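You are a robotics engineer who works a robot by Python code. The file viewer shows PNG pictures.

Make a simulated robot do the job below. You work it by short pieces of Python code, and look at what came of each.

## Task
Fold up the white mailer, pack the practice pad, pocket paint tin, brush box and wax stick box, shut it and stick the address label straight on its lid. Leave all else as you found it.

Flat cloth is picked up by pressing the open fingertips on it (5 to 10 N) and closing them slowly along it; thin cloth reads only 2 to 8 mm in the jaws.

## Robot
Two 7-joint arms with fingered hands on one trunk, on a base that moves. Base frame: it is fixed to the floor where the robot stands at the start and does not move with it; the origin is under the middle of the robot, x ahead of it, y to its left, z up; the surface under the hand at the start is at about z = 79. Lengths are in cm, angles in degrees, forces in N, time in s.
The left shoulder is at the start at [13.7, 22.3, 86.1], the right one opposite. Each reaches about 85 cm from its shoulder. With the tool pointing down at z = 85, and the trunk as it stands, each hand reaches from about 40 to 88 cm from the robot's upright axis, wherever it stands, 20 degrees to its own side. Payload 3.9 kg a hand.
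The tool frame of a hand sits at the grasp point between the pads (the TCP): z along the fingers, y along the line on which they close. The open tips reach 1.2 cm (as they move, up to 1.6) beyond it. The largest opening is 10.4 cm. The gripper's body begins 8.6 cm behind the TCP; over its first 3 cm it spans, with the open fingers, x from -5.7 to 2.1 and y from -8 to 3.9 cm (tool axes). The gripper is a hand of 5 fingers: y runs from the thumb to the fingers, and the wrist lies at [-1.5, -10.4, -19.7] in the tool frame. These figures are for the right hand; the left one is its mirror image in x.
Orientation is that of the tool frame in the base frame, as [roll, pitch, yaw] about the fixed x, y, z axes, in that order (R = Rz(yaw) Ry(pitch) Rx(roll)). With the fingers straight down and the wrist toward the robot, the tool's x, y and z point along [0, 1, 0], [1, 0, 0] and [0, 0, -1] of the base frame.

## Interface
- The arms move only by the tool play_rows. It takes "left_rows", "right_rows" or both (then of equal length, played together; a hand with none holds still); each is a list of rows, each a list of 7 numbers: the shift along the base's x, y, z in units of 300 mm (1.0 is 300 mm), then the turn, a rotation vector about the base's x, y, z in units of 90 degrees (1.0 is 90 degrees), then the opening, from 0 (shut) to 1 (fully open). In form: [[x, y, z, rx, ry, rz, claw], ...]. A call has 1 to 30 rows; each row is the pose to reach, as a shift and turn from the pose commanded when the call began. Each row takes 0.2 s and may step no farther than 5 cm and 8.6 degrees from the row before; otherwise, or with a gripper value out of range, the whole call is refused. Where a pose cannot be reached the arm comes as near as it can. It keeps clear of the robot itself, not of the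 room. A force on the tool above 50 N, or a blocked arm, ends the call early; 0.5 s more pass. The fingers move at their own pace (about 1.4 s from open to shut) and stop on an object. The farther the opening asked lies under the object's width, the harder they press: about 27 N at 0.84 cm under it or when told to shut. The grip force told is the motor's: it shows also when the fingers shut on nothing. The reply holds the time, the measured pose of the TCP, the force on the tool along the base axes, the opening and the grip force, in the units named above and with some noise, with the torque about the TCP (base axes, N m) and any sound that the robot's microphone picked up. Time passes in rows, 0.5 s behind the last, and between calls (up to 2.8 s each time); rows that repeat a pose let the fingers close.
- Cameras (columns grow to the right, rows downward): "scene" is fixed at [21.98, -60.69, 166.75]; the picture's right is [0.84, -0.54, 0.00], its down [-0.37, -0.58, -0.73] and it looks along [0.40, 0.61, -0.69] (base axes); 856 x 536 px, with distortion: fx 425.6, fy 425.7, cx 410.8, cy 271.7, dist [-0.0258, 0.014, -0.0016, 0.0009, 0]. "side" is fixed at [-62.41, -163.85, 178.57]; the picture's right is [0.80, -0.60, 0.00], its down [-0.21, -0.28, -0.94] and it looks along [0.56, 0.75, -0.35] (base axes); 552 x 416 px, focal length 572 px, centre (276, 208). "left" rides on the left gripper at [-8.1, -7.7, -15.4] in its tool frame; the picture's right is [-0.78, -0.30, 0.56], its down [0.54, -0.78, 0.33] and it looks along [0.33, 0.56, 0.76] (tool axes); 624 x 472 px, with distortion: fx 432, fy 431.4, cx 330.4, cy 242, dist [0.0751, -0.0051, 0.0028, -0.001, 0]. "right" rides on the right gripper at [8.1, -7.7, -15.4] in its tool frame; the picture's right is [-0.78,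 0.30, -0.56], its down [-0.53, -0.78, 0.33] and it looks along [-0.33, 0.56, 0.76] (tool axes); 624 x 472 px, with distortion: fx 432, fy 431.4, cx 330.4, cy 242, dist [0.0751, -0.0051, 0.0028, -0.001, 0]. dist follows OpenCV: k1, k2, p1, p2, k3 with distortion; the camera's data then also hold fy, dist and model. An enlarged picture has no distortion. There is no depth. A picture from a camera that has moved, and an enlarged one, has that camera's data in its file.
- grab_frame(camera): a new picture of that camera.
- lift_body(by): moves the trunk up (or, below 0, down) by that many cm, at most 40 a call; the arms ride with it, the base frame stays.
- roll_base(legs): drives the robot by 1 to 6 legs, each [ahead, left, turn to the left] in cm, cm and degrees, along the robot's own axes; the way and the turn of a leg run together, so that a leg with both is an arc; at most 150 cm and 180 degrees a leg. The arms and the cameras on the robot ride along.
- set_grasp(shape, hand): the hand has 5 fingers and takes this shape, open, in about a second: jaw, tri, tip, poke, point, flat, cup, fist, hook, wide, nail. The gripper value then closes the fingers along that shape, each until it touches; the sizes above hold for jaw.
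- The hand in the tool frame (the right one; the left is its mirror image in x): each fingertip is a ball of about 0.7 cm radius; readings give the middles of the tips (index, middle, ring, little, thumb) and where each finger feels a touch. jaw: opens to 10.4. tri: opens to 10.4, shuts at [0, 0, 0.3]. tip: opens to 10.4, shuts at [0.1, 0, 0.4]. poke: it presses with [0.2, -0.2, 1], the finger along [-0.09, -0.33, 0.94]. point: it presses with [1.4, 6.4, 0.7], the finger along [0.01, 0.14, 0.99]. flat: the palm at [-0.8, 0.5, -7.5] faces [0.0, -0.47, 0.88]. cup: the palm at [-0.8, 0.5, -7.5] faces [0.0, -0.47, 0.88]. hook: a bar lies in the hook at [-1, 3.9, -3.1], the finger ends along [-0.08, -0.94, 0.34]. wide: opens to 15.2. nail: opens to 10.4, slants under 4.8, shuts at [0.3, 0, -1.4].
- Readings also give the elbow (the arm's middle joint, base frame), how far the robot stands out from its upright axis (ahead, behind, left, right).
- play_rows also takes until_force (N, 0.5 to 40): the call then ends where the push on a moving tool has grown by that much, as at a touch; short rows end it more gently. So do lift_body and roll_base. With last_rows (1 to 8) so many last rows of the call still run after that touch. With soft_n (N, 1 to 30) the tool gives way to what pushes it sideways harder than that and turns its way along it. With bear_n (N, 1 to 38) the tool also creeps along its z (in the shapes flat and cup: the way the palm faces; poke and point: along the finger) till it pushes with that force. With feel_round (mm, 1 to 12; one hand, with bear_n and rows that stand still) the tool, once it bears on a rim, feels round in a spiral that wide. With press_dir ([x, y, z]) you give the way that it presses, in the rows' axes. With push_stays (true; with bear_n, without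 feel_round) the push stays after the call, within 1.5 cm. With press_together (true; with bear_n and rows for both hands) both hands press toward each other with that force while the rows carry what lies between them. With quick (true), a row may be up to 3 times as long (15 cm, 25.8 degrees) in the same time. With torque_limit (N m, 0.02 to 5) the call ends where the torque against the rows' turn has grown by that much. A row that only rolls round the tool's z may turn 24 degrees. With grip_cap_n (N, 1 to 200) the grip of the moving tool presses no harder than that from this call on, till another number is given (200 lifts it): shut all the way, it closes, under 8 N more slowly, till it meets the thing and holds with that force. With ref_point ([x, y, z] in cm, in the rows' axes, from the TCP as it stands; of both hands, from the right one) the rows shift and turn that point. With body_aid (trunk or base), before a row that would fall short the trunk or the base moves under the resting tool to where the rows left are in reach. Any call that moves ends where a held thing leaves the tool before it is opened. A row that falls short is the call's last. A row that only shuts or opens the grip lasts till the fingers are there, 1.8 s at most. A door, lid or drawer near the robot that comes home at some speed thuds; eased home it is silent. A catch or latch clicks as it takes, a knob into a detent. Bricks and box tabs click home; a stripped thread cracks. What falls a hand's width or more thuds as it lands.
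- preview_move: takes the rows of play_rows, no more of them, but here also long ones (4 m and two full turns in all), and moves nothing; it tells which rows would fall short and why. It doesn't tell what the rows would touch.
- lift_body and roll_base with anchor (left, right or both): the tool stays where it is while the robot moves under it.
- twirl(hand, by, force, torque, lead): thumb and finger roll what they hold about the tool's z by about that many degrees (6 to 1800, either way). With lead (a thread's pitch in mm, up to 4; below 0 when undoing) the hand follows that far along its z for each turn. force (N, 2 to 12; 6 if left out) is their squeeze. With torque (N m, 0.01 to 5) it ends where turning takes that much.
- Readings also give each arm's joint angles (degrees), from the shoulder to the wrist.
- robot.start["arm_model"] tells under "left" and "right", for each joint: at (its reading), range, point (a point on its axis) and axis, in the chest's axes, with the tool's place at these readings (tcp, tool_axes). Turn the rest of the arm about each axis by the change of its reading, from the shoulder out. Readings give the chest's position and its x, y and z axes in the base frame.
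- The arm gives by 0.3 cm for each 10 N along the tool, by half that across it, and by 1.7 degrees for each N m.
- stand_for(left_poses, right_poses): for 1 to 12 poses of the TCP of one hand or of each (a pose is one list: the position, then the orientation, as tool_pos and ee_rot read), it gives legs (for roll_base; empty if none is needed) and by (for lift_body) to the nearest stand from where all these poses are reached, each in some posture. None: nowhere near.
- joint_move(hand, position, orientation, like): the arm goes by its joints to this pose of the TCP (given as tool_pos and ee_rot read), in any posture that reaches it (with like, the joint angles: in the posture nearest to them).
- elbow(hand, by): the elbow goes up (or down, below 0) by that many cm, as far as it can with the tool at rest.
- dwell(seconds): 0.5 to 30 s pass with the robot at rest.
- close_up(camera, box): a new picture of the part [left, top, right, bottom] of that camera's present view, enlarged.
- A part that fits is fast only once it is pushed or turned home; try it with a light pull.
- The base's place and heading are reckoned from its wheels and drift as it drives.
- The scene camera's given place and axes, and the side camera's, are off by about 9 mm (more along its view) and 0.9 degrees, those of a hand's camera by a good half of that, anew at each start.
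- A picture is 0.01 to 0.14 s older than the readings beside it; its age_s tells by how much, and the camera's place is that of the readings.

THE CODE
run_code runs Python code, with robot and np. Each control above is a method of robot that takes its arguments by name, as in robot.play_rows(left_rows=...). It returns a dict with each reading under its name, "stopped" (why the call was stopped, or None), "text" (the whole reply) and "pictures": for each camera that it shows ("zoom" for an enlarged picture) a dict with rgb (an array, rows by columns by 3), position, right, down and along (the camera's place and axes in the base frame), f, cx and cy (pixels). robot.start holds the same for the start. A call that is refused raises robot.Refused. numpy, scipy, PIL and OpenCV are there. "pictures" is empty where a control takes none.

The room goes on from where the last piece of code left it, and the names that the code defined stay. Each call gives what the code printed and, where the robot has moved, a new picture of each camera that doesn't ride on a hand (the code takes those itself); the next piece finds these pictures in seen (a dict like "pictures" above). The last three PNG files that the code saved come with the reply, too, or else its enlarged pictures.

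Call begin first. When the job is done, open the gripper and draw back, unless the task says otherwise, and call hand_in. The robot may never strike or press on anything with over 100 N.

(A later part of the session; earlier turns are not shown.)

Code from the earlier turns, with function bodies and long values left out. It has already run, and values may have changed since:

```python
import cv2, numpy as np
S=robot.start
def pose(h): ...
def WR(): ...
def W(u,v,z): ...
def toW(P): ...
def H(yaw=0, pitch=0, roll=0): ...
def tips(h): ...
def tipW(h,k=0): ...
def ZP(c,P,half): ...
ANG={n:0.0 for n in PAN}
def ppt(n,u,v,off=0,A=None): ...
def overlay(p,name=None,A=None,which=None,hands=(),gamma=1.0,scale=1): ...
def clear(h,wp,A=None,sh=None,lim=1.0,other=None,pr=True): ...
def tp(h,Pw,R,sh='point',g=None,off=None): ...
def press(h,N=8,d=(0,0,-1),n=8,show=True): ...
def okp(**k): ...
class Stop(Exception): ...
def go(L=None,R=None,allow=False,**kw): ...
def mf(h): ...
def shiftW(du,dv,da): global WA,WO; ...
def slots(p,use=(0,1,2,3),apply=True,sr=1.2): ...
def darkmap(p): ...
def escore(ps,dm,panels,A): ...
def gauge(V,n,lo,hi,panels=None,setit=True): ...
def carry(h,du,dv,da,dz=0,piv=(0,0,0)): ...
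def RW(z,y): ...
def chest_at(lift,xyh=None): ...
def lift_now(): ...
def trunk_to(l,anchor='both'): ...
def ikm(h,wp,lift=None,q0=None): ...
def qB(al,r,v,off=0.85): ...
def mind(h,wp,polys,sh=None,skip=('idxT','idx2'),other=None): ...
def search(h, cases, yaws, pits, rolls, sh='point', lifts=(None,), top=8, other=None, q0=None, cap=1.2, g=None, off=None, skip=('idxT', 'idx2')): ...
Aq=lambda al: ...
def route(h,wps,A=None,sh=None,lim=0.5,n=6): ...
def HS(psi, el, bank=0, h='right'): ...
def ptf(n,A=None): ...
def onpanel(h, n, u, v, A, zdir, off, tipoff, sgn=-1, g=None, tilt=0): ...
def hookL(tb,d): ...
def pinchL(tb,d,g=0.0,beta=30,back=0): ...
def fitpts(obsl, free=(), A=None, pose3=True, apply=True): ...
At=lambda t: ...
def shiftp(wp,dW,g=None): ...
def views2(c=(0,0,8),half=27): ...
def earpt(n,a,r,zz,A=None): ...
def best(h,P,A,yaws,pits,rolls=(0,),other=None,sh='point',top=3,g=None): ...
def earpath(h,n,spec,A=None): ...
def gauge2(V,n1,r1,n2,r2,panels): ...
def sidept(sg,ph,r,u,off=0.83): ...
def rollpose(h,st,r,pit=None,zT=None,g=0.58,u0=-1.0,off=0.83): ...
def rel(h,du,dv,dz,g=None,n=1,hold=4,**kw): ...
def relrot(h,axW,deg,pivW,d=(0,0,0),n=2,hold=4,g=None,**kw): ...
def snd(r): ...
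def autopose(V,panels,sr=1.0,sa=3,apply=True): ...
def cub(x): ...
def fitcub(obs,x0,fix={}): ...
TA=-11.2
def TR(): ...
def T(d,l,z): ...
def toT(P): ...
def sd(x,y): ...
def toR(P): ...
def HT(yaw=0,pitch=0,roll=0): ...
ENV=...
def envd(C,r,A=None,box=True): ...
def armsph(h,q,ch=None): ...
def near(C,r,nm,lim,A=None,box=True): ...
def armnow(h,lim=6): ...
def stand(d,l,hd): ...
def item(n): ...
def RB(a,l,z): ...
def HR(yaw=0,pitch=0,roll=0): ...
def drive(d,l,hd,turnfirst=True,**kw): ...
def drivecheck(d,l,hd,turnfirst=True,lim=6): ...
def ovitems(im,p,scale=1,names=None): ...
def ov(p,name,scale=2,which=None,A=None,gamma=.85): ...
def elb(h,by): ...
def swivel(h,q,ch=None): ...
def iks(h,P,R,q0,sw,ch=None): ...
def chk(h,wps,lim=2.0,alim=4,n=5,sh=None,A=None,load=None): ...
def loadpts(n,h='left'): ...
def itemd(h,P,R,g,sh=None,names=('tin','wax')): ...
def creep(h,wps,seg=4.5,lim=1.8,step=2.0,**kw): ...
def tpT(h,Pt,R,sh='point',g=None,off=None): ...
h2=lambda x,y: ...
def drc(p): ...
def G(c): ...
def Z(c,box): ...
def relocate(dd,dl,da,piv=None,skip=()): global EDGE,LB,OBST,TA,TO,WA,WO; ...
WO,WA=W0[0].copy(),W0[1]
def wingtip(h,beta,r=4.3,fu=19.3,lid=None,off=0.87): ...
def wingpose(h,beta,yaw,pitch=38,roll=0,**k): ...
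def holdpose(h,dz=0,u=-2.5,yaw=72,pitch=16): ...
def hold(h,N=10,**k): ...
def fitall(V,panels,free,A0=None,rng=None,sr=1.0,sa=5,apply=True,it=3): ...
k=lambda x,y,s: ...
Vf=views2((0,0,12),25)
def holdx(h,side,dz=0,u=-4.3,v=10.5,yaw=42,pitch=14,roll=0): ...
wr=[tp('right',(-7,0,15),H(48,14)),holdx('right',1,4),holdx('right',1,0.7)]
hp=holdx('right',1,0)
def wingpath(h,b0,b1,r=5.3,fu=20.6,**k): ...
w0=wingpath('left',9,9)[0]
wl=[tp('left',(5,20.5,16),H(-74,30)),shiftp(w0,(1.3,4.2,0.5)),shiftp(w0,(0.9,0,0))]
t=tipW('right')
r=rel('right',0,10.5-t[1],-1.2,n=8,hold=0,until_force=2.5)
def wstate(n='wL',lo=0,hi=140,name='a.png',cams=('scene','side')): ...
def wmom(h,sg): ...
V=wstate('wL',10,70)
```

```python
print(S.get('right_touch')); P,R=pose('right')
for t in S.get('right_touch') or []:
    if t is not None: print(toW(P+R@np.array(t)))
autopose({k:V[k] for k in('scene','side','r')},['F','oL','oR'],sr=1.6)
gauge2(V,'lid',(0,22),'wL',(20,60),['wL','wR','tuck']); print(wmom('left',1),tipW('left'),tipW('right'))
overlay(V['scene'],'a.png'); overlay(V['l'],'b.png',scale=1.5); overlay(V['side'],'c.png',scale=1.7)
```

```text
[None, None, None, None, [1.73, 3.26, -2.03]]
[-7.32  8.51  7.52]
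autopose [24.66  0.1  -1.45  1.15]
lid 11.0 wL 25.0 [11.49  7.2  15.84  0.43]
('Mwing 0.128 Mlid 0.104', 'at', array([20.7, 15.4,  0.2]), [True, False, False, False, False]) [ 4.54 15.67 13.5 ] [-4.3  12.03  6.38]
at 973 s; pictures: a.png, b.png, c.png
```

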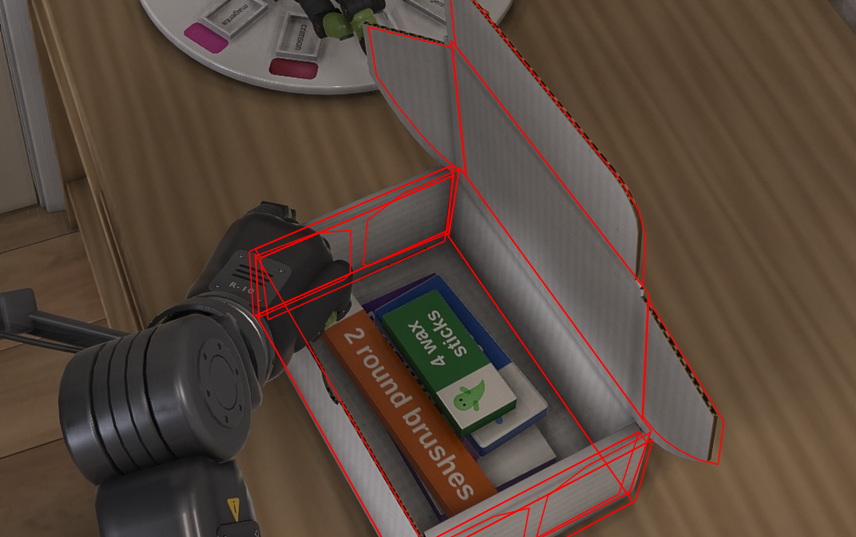

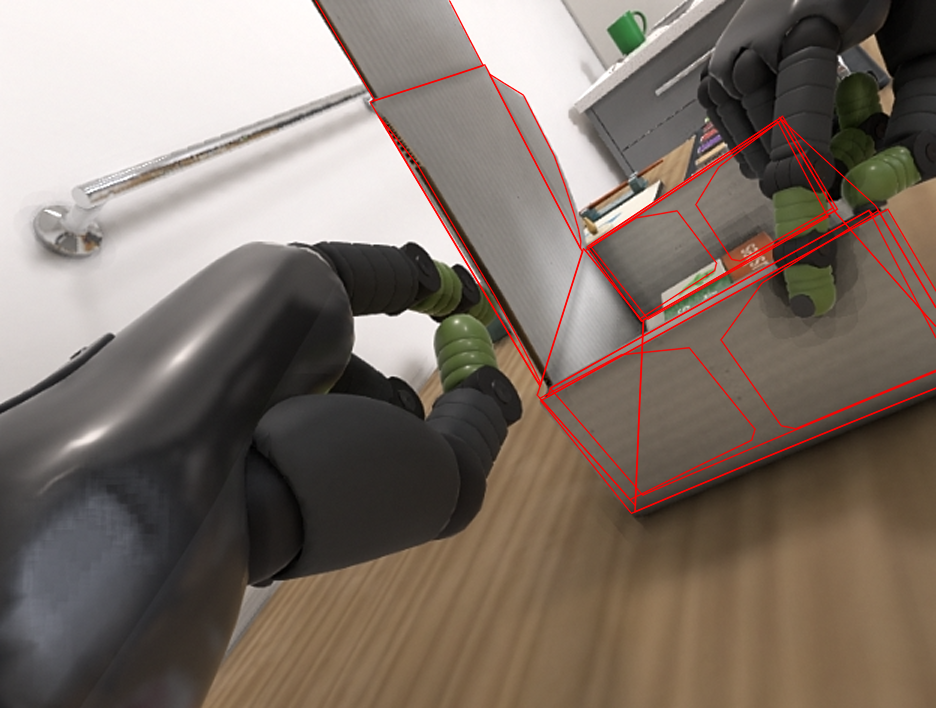

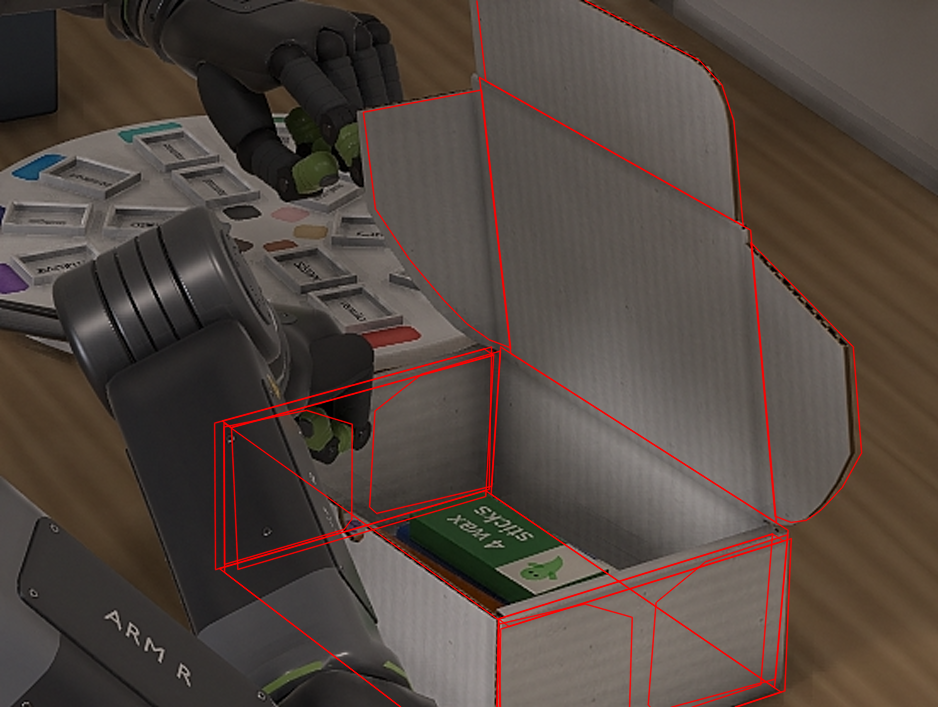

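```python
shiftW(0,0.3,-0.3); gauge2(V,'lid',(0,22),'wL',(20,60),['wL','wR','tuck']); print(wmom('left',1))
wl=[wingpath('left',b,b,r=5.2,lid=l)[0] for b,l in [(35,10),(45,9),(55,8),(65,7),(75,6),(82,6)]]
go(L=wl,step=0.5,astep=3,hold=3,show=False); print(tipW('left'),mf('left'),mf('right'))
ANG['lid']=7
V=wstate('wL',50,110); print(wmom('left',1)); overlay(V['l'],'b.png',scale=1.5); overlay(V['side'],'c.png',scale=1.7)
```

```text
lid 11.0 wL 27.0 [15.36 11.93 12.42  0.54]
('Mwing 0.124 Mlid 0.103', 'at', array([20.8, 15.2,  0.2]), [True, False, False, False, False])
[ 1.91 11.36 13.32] [ 1.14  2.07 -0.25] [-1.39  1.57 13.37]
lid 11.0 wL 79.0 [14.34 12.15  2.16  6.34]
('Mwing 0.110 Mlid 0.053', 'at', array([21.1, 14.7,  0.4]), [True, False, False, False, False])
at 976 s; pictures: scene, side, a.png, b.png, c.png
```

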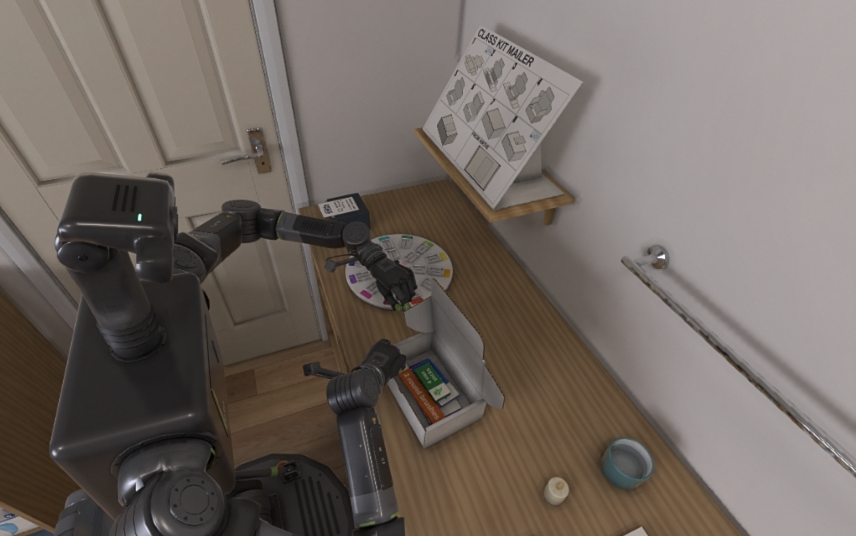

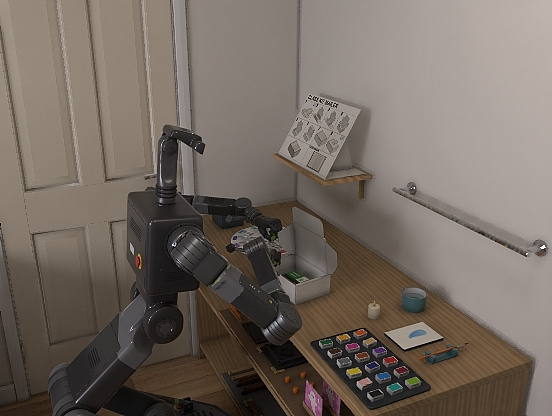

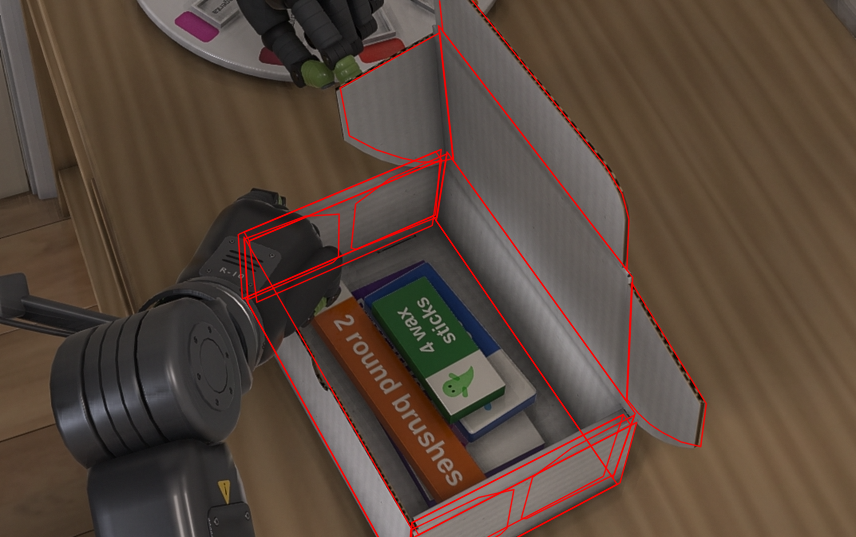

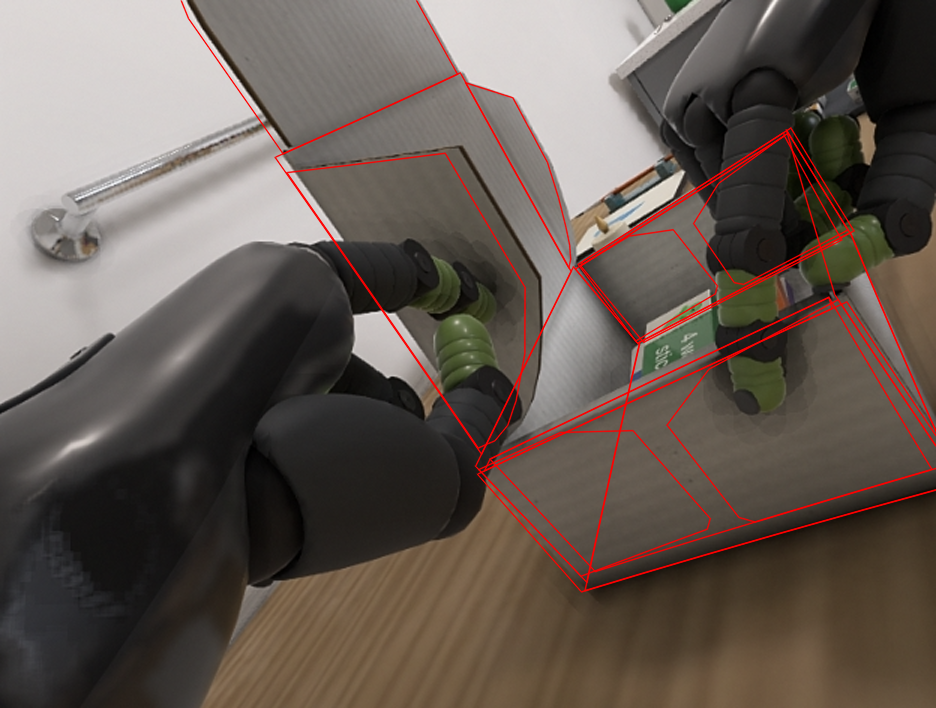

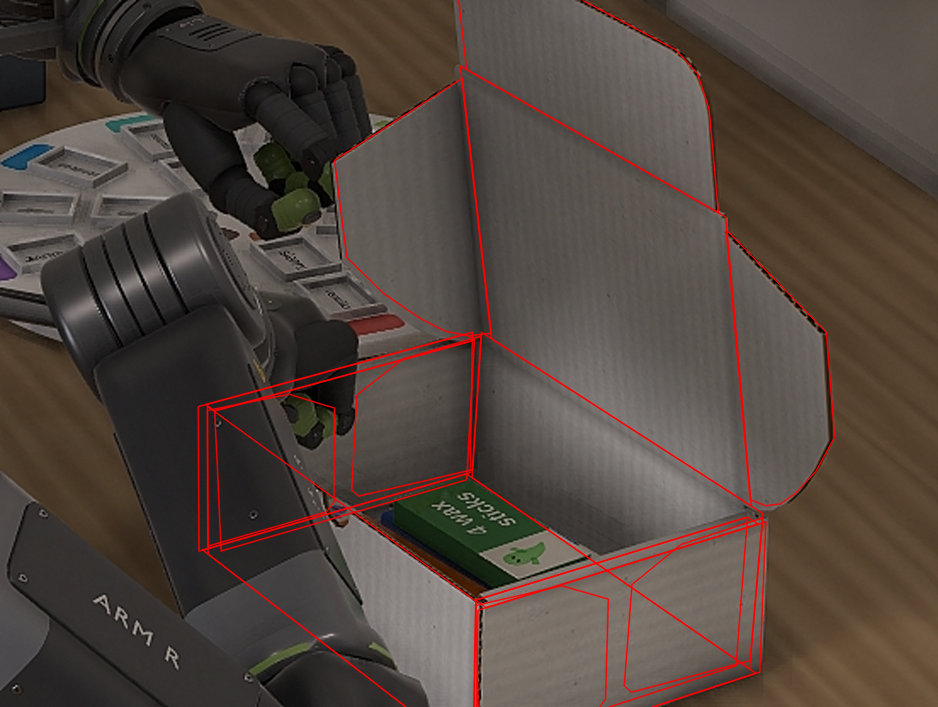

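```python
wl=[wingpath('left',b,b,r=5.1,fu=20.9,lid=l)[0] for b,l in [(90,8),(100,7),(107,6),(114,6)]]
go(L=wl,step=0.5,astep=3,hold=3,show=False); print(tipW('left'),mf('left'),mf('right'))
ANG['lid']=7
V=wstate('wL',90,140); print(wmom('left',1)); bmax=ANG['wL']
for b in (100,88,76,62):
    go(L=wingpath('left',b,b,r=5.1,fu=20.9,lid=7),step=0.5,astep=3,hold=3,show=False); V=wstate('wL',50,130,name='b.png'); print(b,mf('left'),wmom('left',1))
overlay(V['side'],'c.png',scale=1.7)
```

```text
[ 2.17  8.54 13.78] [0.05 1.91 0.12] [-1.08 -0.23 13.68]
lid 7.0 wL 113.0 [10.7  14.32  4.81  0.19]
('Mwing 0.080 Mlid 0.009', 'at', array([21. , 14.4,  0.3]), [True, False, False, False, False])
lid 6.0 wL 96.0 [14.19 15.1   3.95  0.47]
100 [-0.28  0.98  0.3 ] ('Mwing 0.056 Mlid 0.001', 'at', array([20.5, 15.3,  0.3]), [True, False, False, False, False])
lid 6.0 wL 90.0 [10.16 12.21  4.23  6.19]
88 [0.14 0.82 0.1 ] ('Mwing 0.045 Mlid 0.014', 'at', array([20.9, 15.2,  0.1]), [True, False, False, False, False])
lid 6.0 wL 79.0 [ 9.87 11.6   4.19  6.38]
76 [-0.41  0.13  0.05] None
lid 6.0 wL 79.0 [ 9.88 11.78  4.48  7.19]
62 [ 0.33  0.29 -0.05] None
at 985 s; pictures: scene, side, a.png, b.png, c.png
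```

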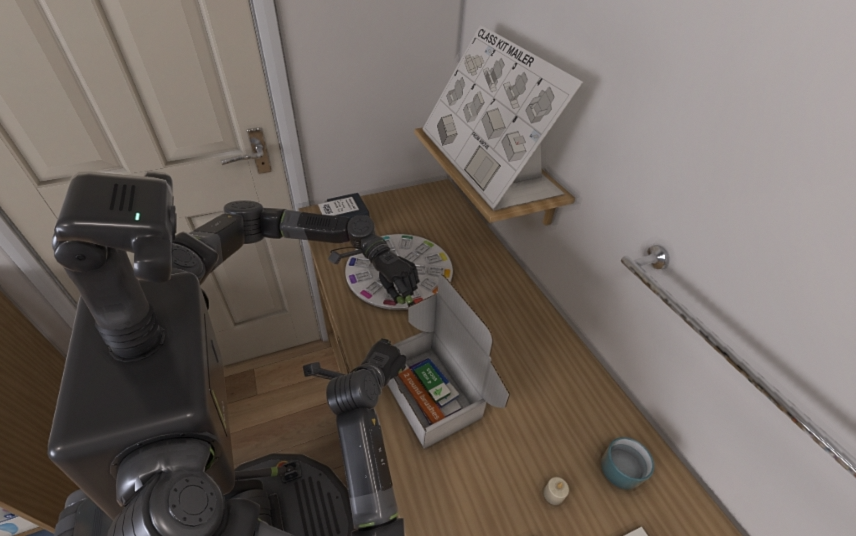

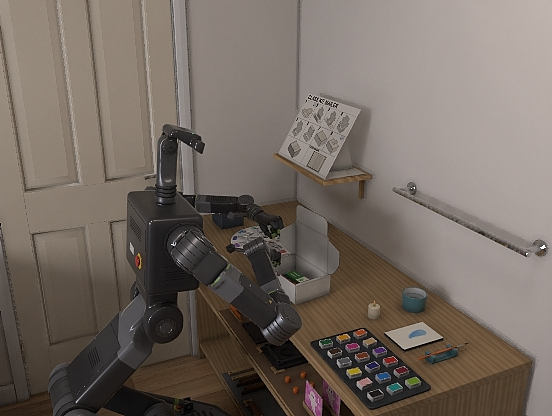

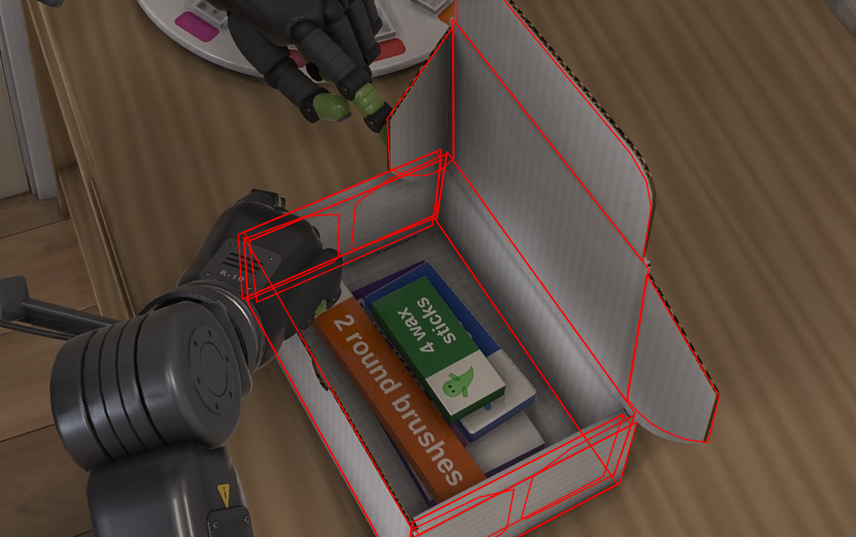

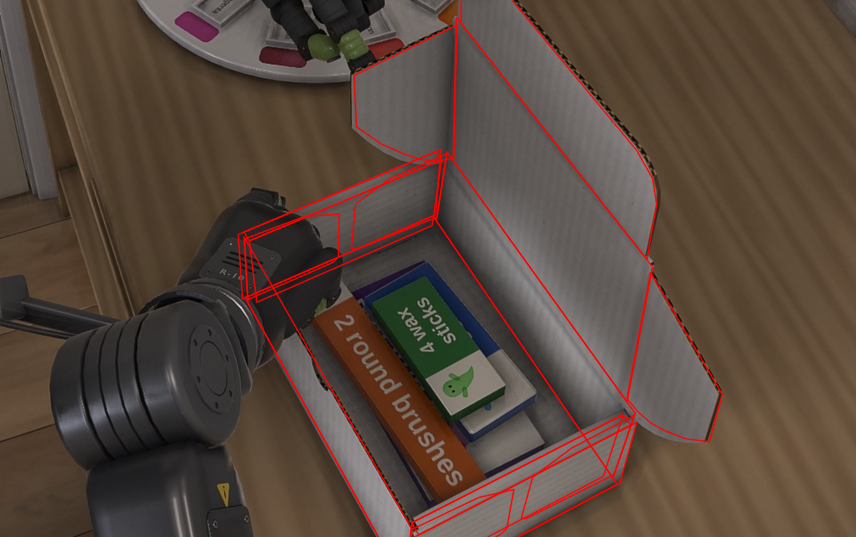

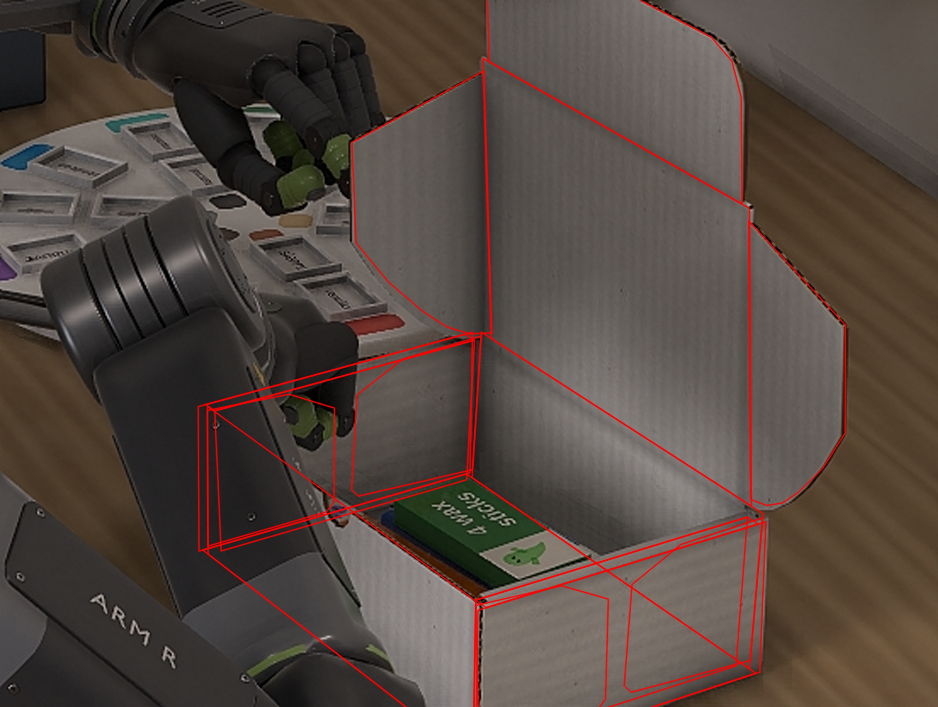

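```python
wl=[wingpath('left',b,b,r=5.1,fu=20.9,lid=l)[0] for b,l in [(80,7),(95,7),(110,6),(124,5)]]
go(L=wl,step=0.5,astep=3,hold=3,show=False); print(tipW('left'),mf('left'),mf('right'))
V=wstate('wL',100,140); print(wmom('left',1))
wl=[wingpath('left',b,b,r=5.1,fu=20.9,lid=l)[0] for b,l in [(110,6),(95,6),(80,6),(66,6)]]
go(L=wl,step=0.6,astep=3,hold=3,show=False); V=wstate('wL',50,130,name='b.png')
overlay(V['side'],'c.png',scale=1.7)
```

```text
[ 2.63  7.49 13.88] [-0.43  2.44 -0.06] [-1.03 -0.45 14.72]
lid 3.0 wL 125.0 [14.37 15.06  4.8   0.5 ]
('Mwing 0.115 Mlid -0.031', 'at', array([21. , 14.8,  0. ]), [True, False, False, False, False])
lid 4.0 wL 87.0 [12.83 13.53  2.51  7.1 ]
at 992 s; pictures: scene, side, a.png, b.png, c.png
```

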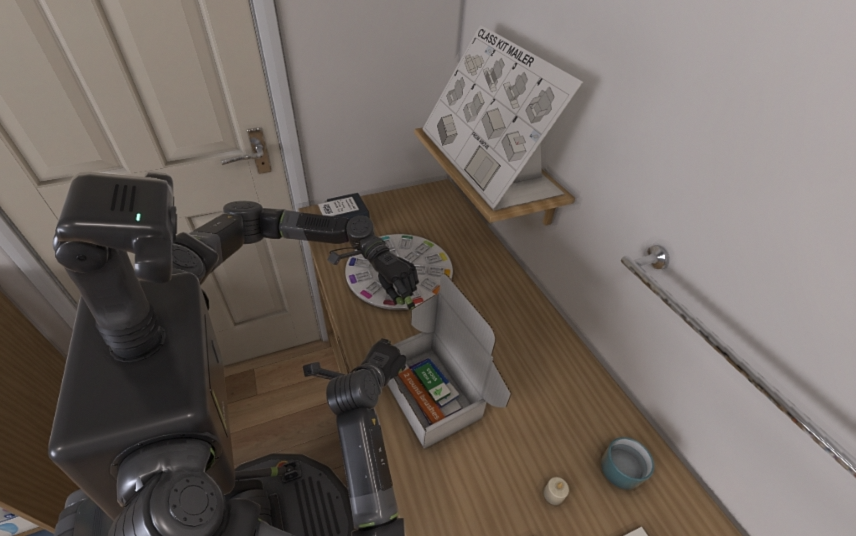

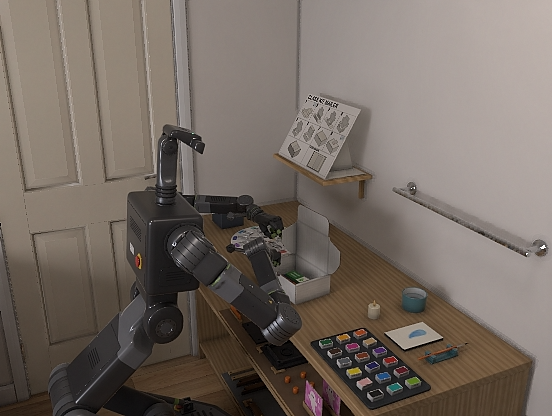

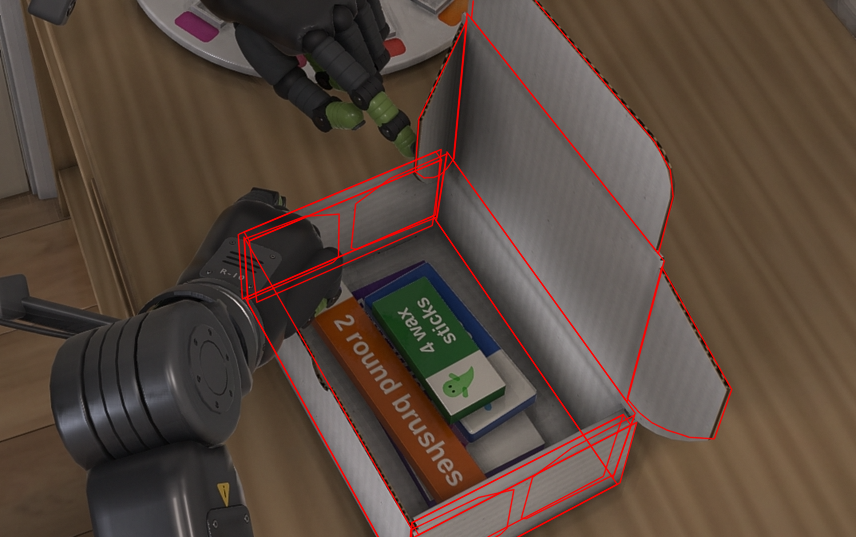

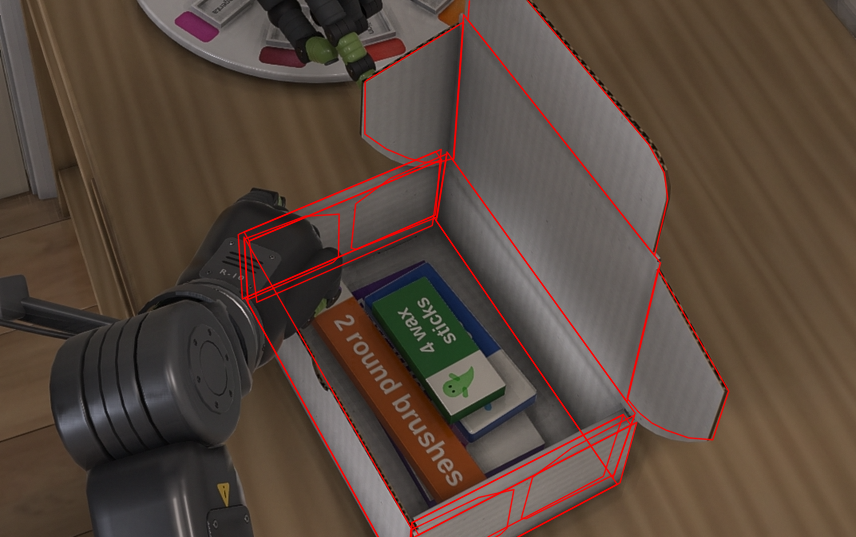

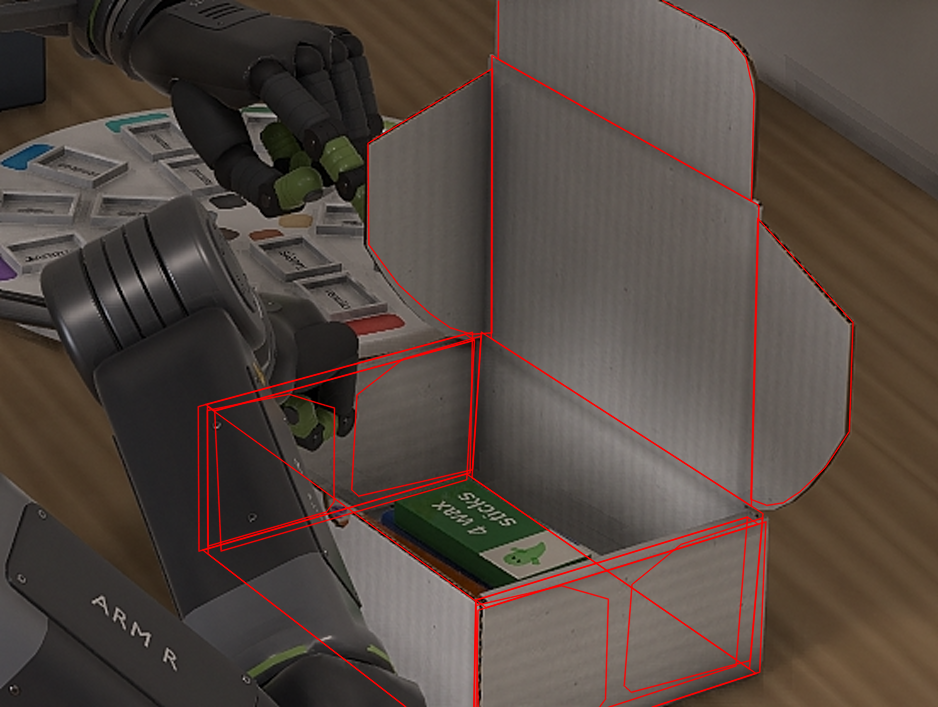

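```python
go(L=[carry('left',-1,4,0,dz=1.5),tp('left',(-4,19,17),H(-65,18))],step=2,hold=0,show=False)
go(R=[carry('right',0,0.3,0,dz=3.5),tp('right',(-9,3,16),H(45,14)),tp('right',(-5,-17,17),H(62,16))],step=2.5,hold=3,show=False)
V={'l':G('left'),'r':G('right')}; Vf=views2((0,0,12),25)
autopose({**V,**Vf},['F','wL','wR','tuck'],sr=0.8,sa=2)
gauge2({**V,**Vf},'lid',(-5,15),'wL',(75,100),['wL','wR','tuck']); print(toT(WO),WA-TA)
overlay(V['l'],'a.png',scale=1.5); overlay(V['r'],'b.png',scale=1.5); overlay(Vf['scene'],'c.png')
def wingpath(h,b0,b1,r=5.3,fu=20.6,**k):
    return [wingpose(h,b,np.interp(b,[0,40,90,130],[72,76,72,58]),r=r,fu=fu,**k) for b in np.linspace(b0,b1,int(round(abs(b1-b0)/10))+1)]
w0=wingpath('right',0,0,r=5.4)[0]
wr=[tp('right',(5,-20.5,16.5),H(68,30)),shiftp(w0,(1.4,-3.8,0.5)),shiftp(w0,(1.0,0,0))]
chk('right',wr,lim=2); print(okp(R=wr+wingpath('right',0,120)))
```

```text
autopose [52.69  0.05 -0.05  1.  ]
lid 4.0 wL 86.0 [ 7.79  3.51 12.42 11.3 ]
[ 15.82 -18.27   0.  ] 7.247113201531811
0 [66, 56, -53, 72, 134, -69, -74] err 0.0 {}
1 [71, 42, -60, 48, 143, -77, -90] err 0.0 {}
2 [68, 43, -60, 57, 142, -70, -87] err 0.0 {'wR/idx': 0.7}
True
at 999 s; pictures: scene, side, a.png, b.png, c.png
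```

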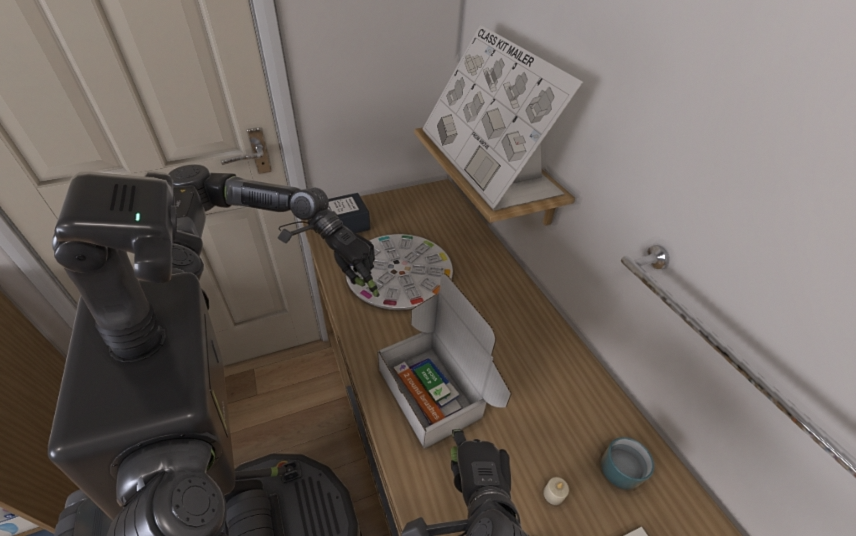

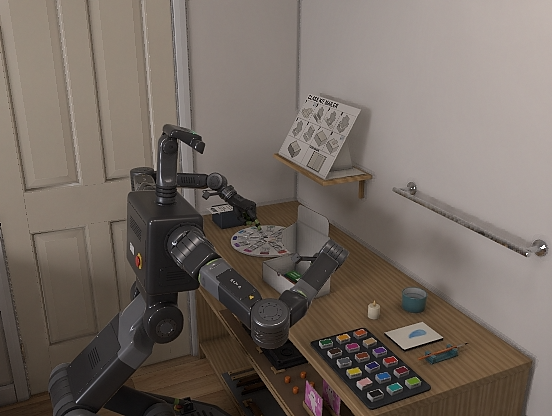

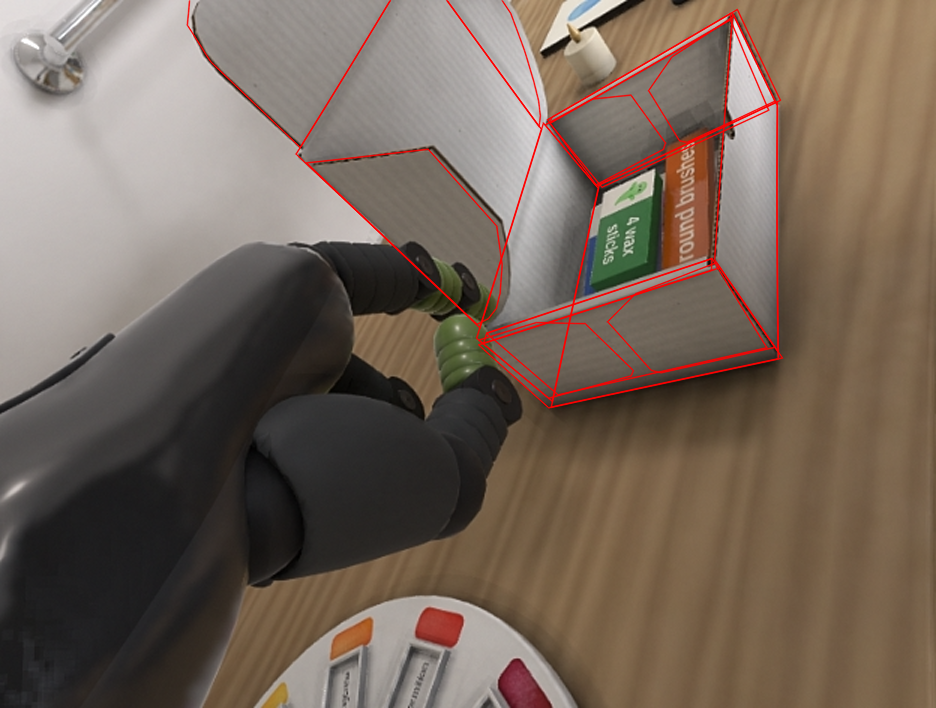

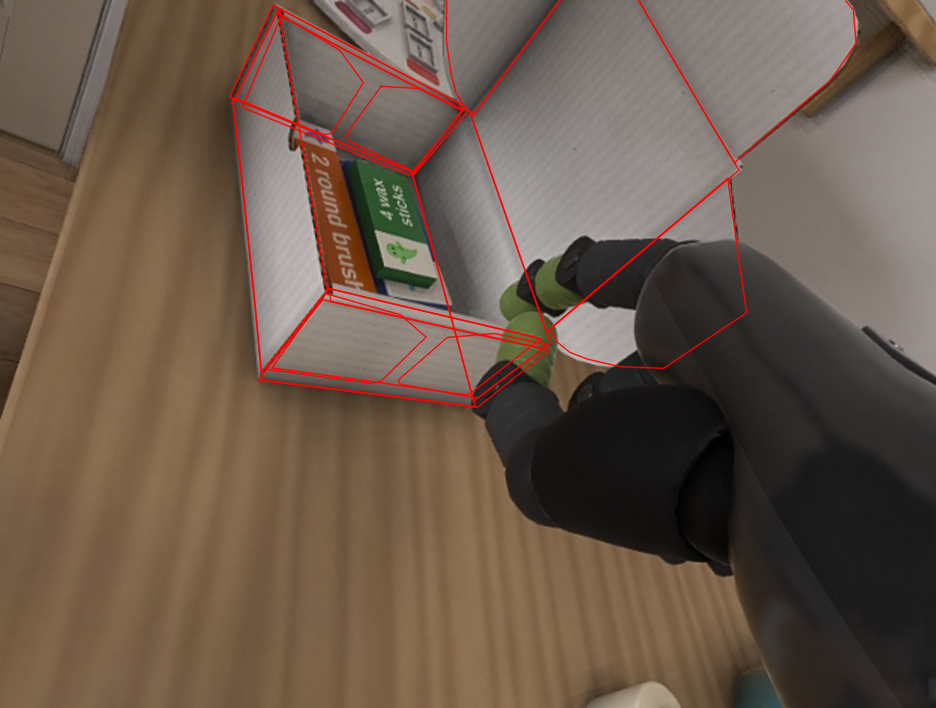

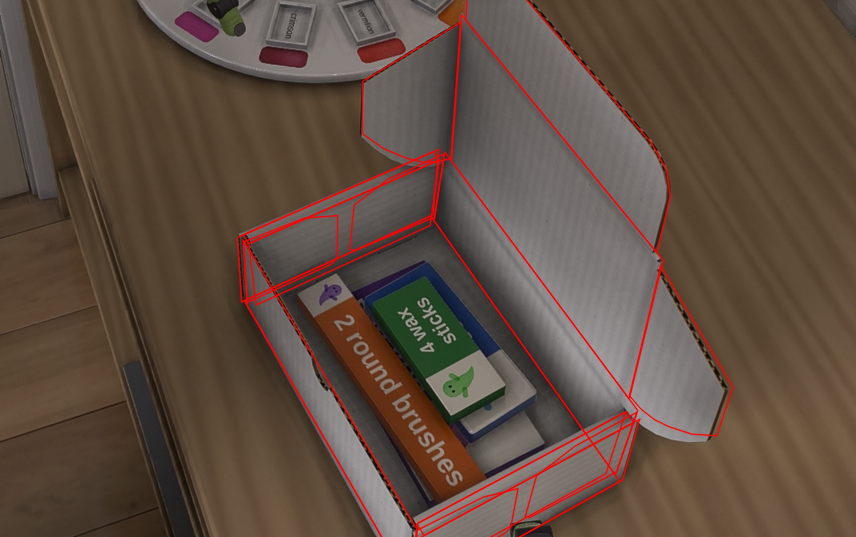

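```python
shiftW(0,0,-0.4)
go(R=wr,step=2,hold=0,show=False)
wl=[tp('left',(-8,6,17),H(-52,14)),holdx('left',-1,3,u=-3.8,v=12.4)]
chk('left',wl,lim=2)
go(L=wl,step=2.5,hold=2,show=False); t=toW(tips('left')); print(t, S['left_fingertips'][4])
go(L=[carry('left',-6.7-t[4,0],-12.3-t[0,1],0,dz=9.0-t[4,2])],step=1,hold=1,until_force=3,show=False); print(toW(tips('left')))
r=rel('left',0,0,-1.6,n=10,hold=0,until_force=2.5); print('touch',toW(tips('left'))[[0,4]],r.get('left_touch'))
press('left',14,show=False); press('left',14,show=False,n=4); print(toW(tips('left'))[[0,4]],mf('left'),S.get('left_touch'))
overlay(G('right'),'a.png',scale=1.5); overlay(ZP('scene',W(0,0,8),22),'b.png');
```

```text
0 [92, 63, -84, 143, 59, -52, 44] err 0.8 {}
1 [89, 18, -94, 122, 32, -72, 77] err 0.0 {}
PREVIEW: left hand would fall short: row 5 (row 5: joint 4 at its end (1 is at the shoulder); short by 1.0 cm and 1.0 degrees; another posture of the arm reaches the last pose; with body_aid the robot looks for a place from which the rows are in reach)
left 
Traceback (most recent call last):
  File "code181", line 5, in <module>
    go(L=wl,step=2.5,hold=2,show=False); t=toW(tips('left')); print(t, S['left_fingertips'][4])
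    ~~^^^^^^^^^^^^^^^^^^^^^^^^^^^^^^^^^
  File "code23", line 10, in go
    if not okp(L=L,R=R): raise Stop('not in reach')
                         ^^^^^^^^^^^^^^^^^^^^^^^^^^
Stop: not in reach
at 1002 s; pictures: scene, side
```

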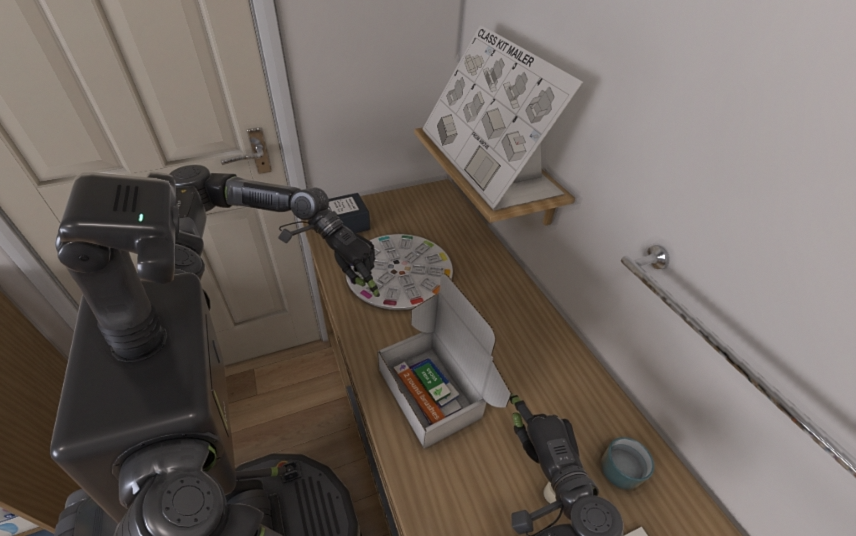

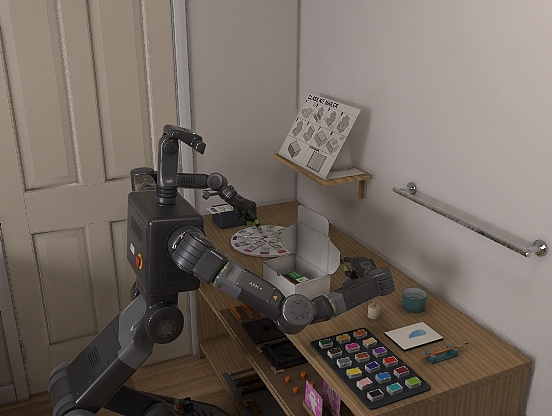

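```python
ENV['tray']=[2,24,-90,-49,0,2.5]
print(toT(S['right_elbow']),armnow('right',10))
wl=[tp('left',(-7.5,5,14.5),H(-66,12)),tp('left',(-5,-6,13),H(-54,13)),holdx('left',-1,3,u=-3.8,v=12.4,yaw=44)]
chk('left',wl,lim=2)
go(L=wl,step=2.5,hold=2,show=False); t=toW(tips('left')); print(t, S['left_fingertips'][4])
go(L=[carry('left',-6.7-t[4,0],-12.3-t[0,1],0,dz=9.0-t[4,2])],step=1,hold=1,until_force=3,show=False); print(toW(tips('left')))
r=rel('left',0,0,-1.6,n=10,hold=0,until_force=2.5); print('touch',toW(tips('left'))[[0,4]],r.get('left_touch'))
press('left',14,show=False); press('left',14,show=False,n=4); print(toW(tips('left'))[[0,4]],mf('left'),S.get('left_touch'))
overlay(G('right'),'a.png',scale=1.5); overlay(ZP('scene',W(0,0,8),22),'b.png');
```

```text
[ -5.29 -58.44  15.93] [('tray', 'fore', 8.7)]
0 [89, 62, -85, 134, 74, -44, 17] err 0.0 {}
1 [90, 36, -90, 129, 44, -57, 57] err 0.0 {}
2 [89, 19, -93, 122, 33, -69, 74] err 0.0 {}
[[ -3.97 -12.16  11.18]
 [ -8.24  -4.8   15.09]
 [ -7.37  -3.51  15.53]
 [ -6.67  -2.48  15.88]
 [ -6.97  -9.91  12.94]] [-1.83, 3.11, -2.62]
[[ -3.73 -12.29   7.37]
 [ -8.    -4.94  11.3 ]
 [ -7.13  -3.64  11.73]
 [ -6.43  -2.62  12.09]
 [ -6.73 -10.05   9.13]]
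touch [[ -3.7  -12.34   6.4 ]
 [ -6.75 -10.02   8.36]] [None, None, None, None, [-1.48, 1.8, -1.95]]
[[ -3.49 -12.45   6.6 ]
 [ -6.53 -10.1    8.36]] [-0.04  1.09 15.93] [None, None, None, None, [-1.69, 2.09, -2.05]]
at 1014 s; pictures: scene, side, a.png, b.png
```

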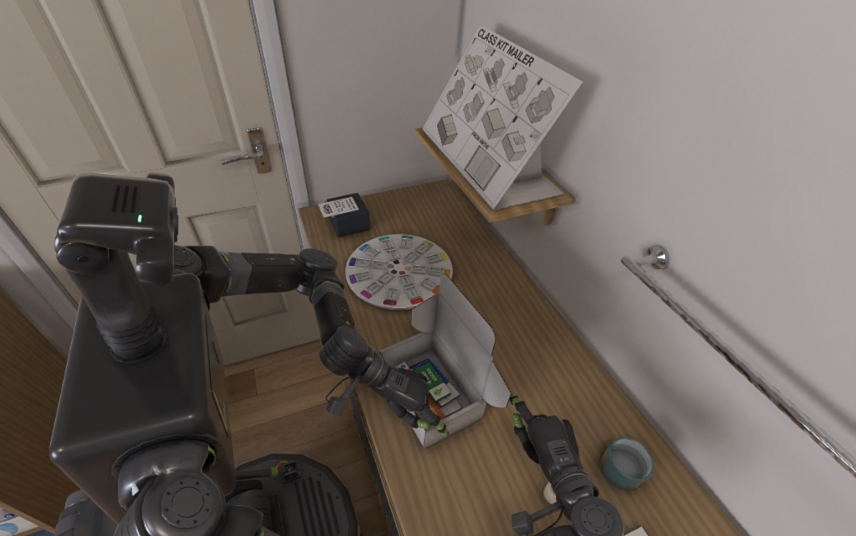

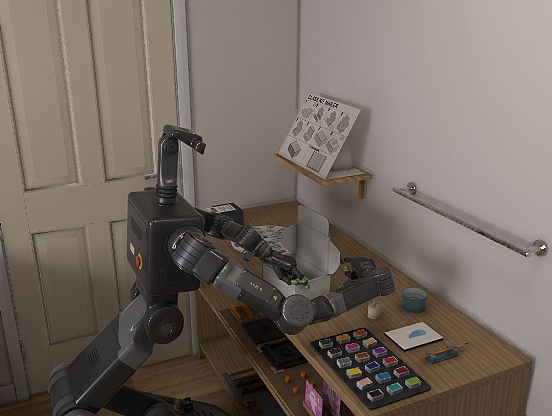

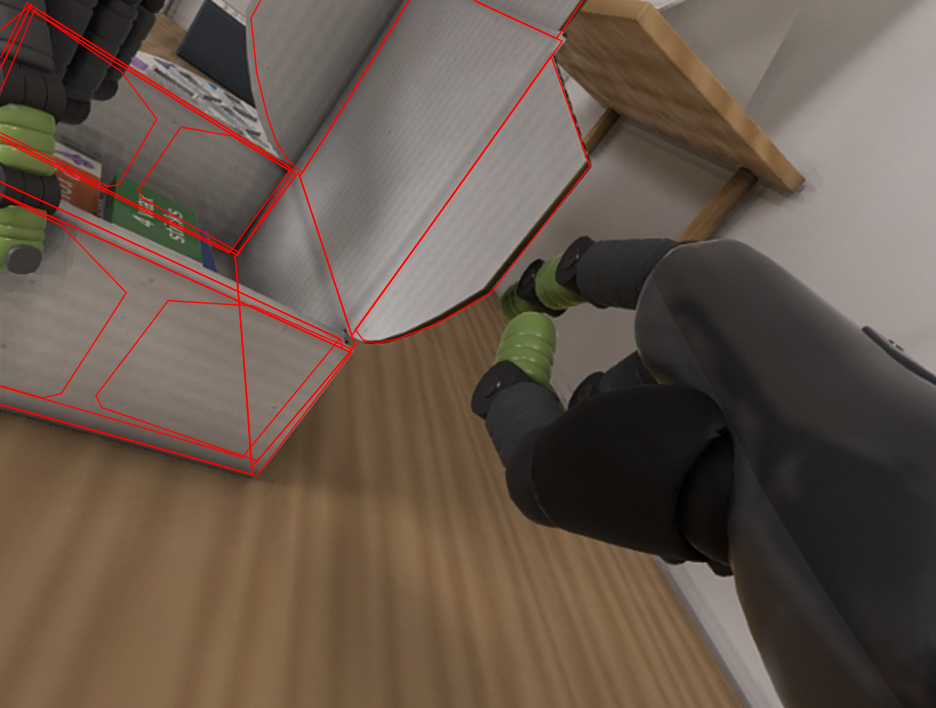

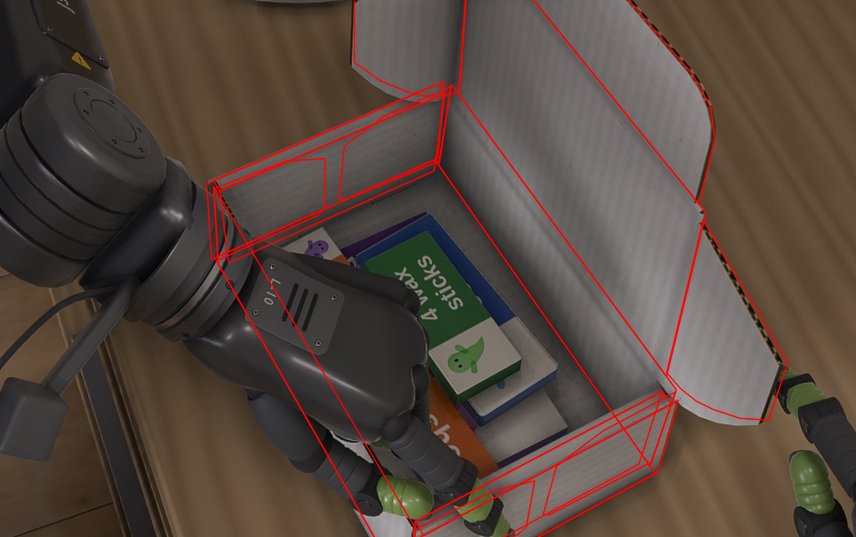

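```python
wr=[wingpath('right',b,b,r=5.3,fu=20.9,lid=l)[0] for b,l in [(0,4),(10,7),(20,8),(30,9),(40,9),(52,9)]]
go(R=wr,step=0.5,astep=3,hold=3,show=False); print(tipW('right'),mf('right'),mf('left'))
V=wstate('wR',15,75); print(wmom('right',-1)); overlay(V['r'],'b.png',scale=1.5); overlay(V['l'],'c.png',scale=1.5);
```

```text
[  3.18 -13.71  13.23] [ 1.87 -1.86 -0.38] [-1.16  2.15 14.09]
lid 15.0 wR 49.0 [14.18 14.57  0.48  9.41]
('Mwing 0.114 Mlid 0.091', 'at', array([ 21. , -14.1,  -0.1]), [True, False, False, False, False])
at 1018 s; pictures: scene, side, a.png, b.png, c.png
```

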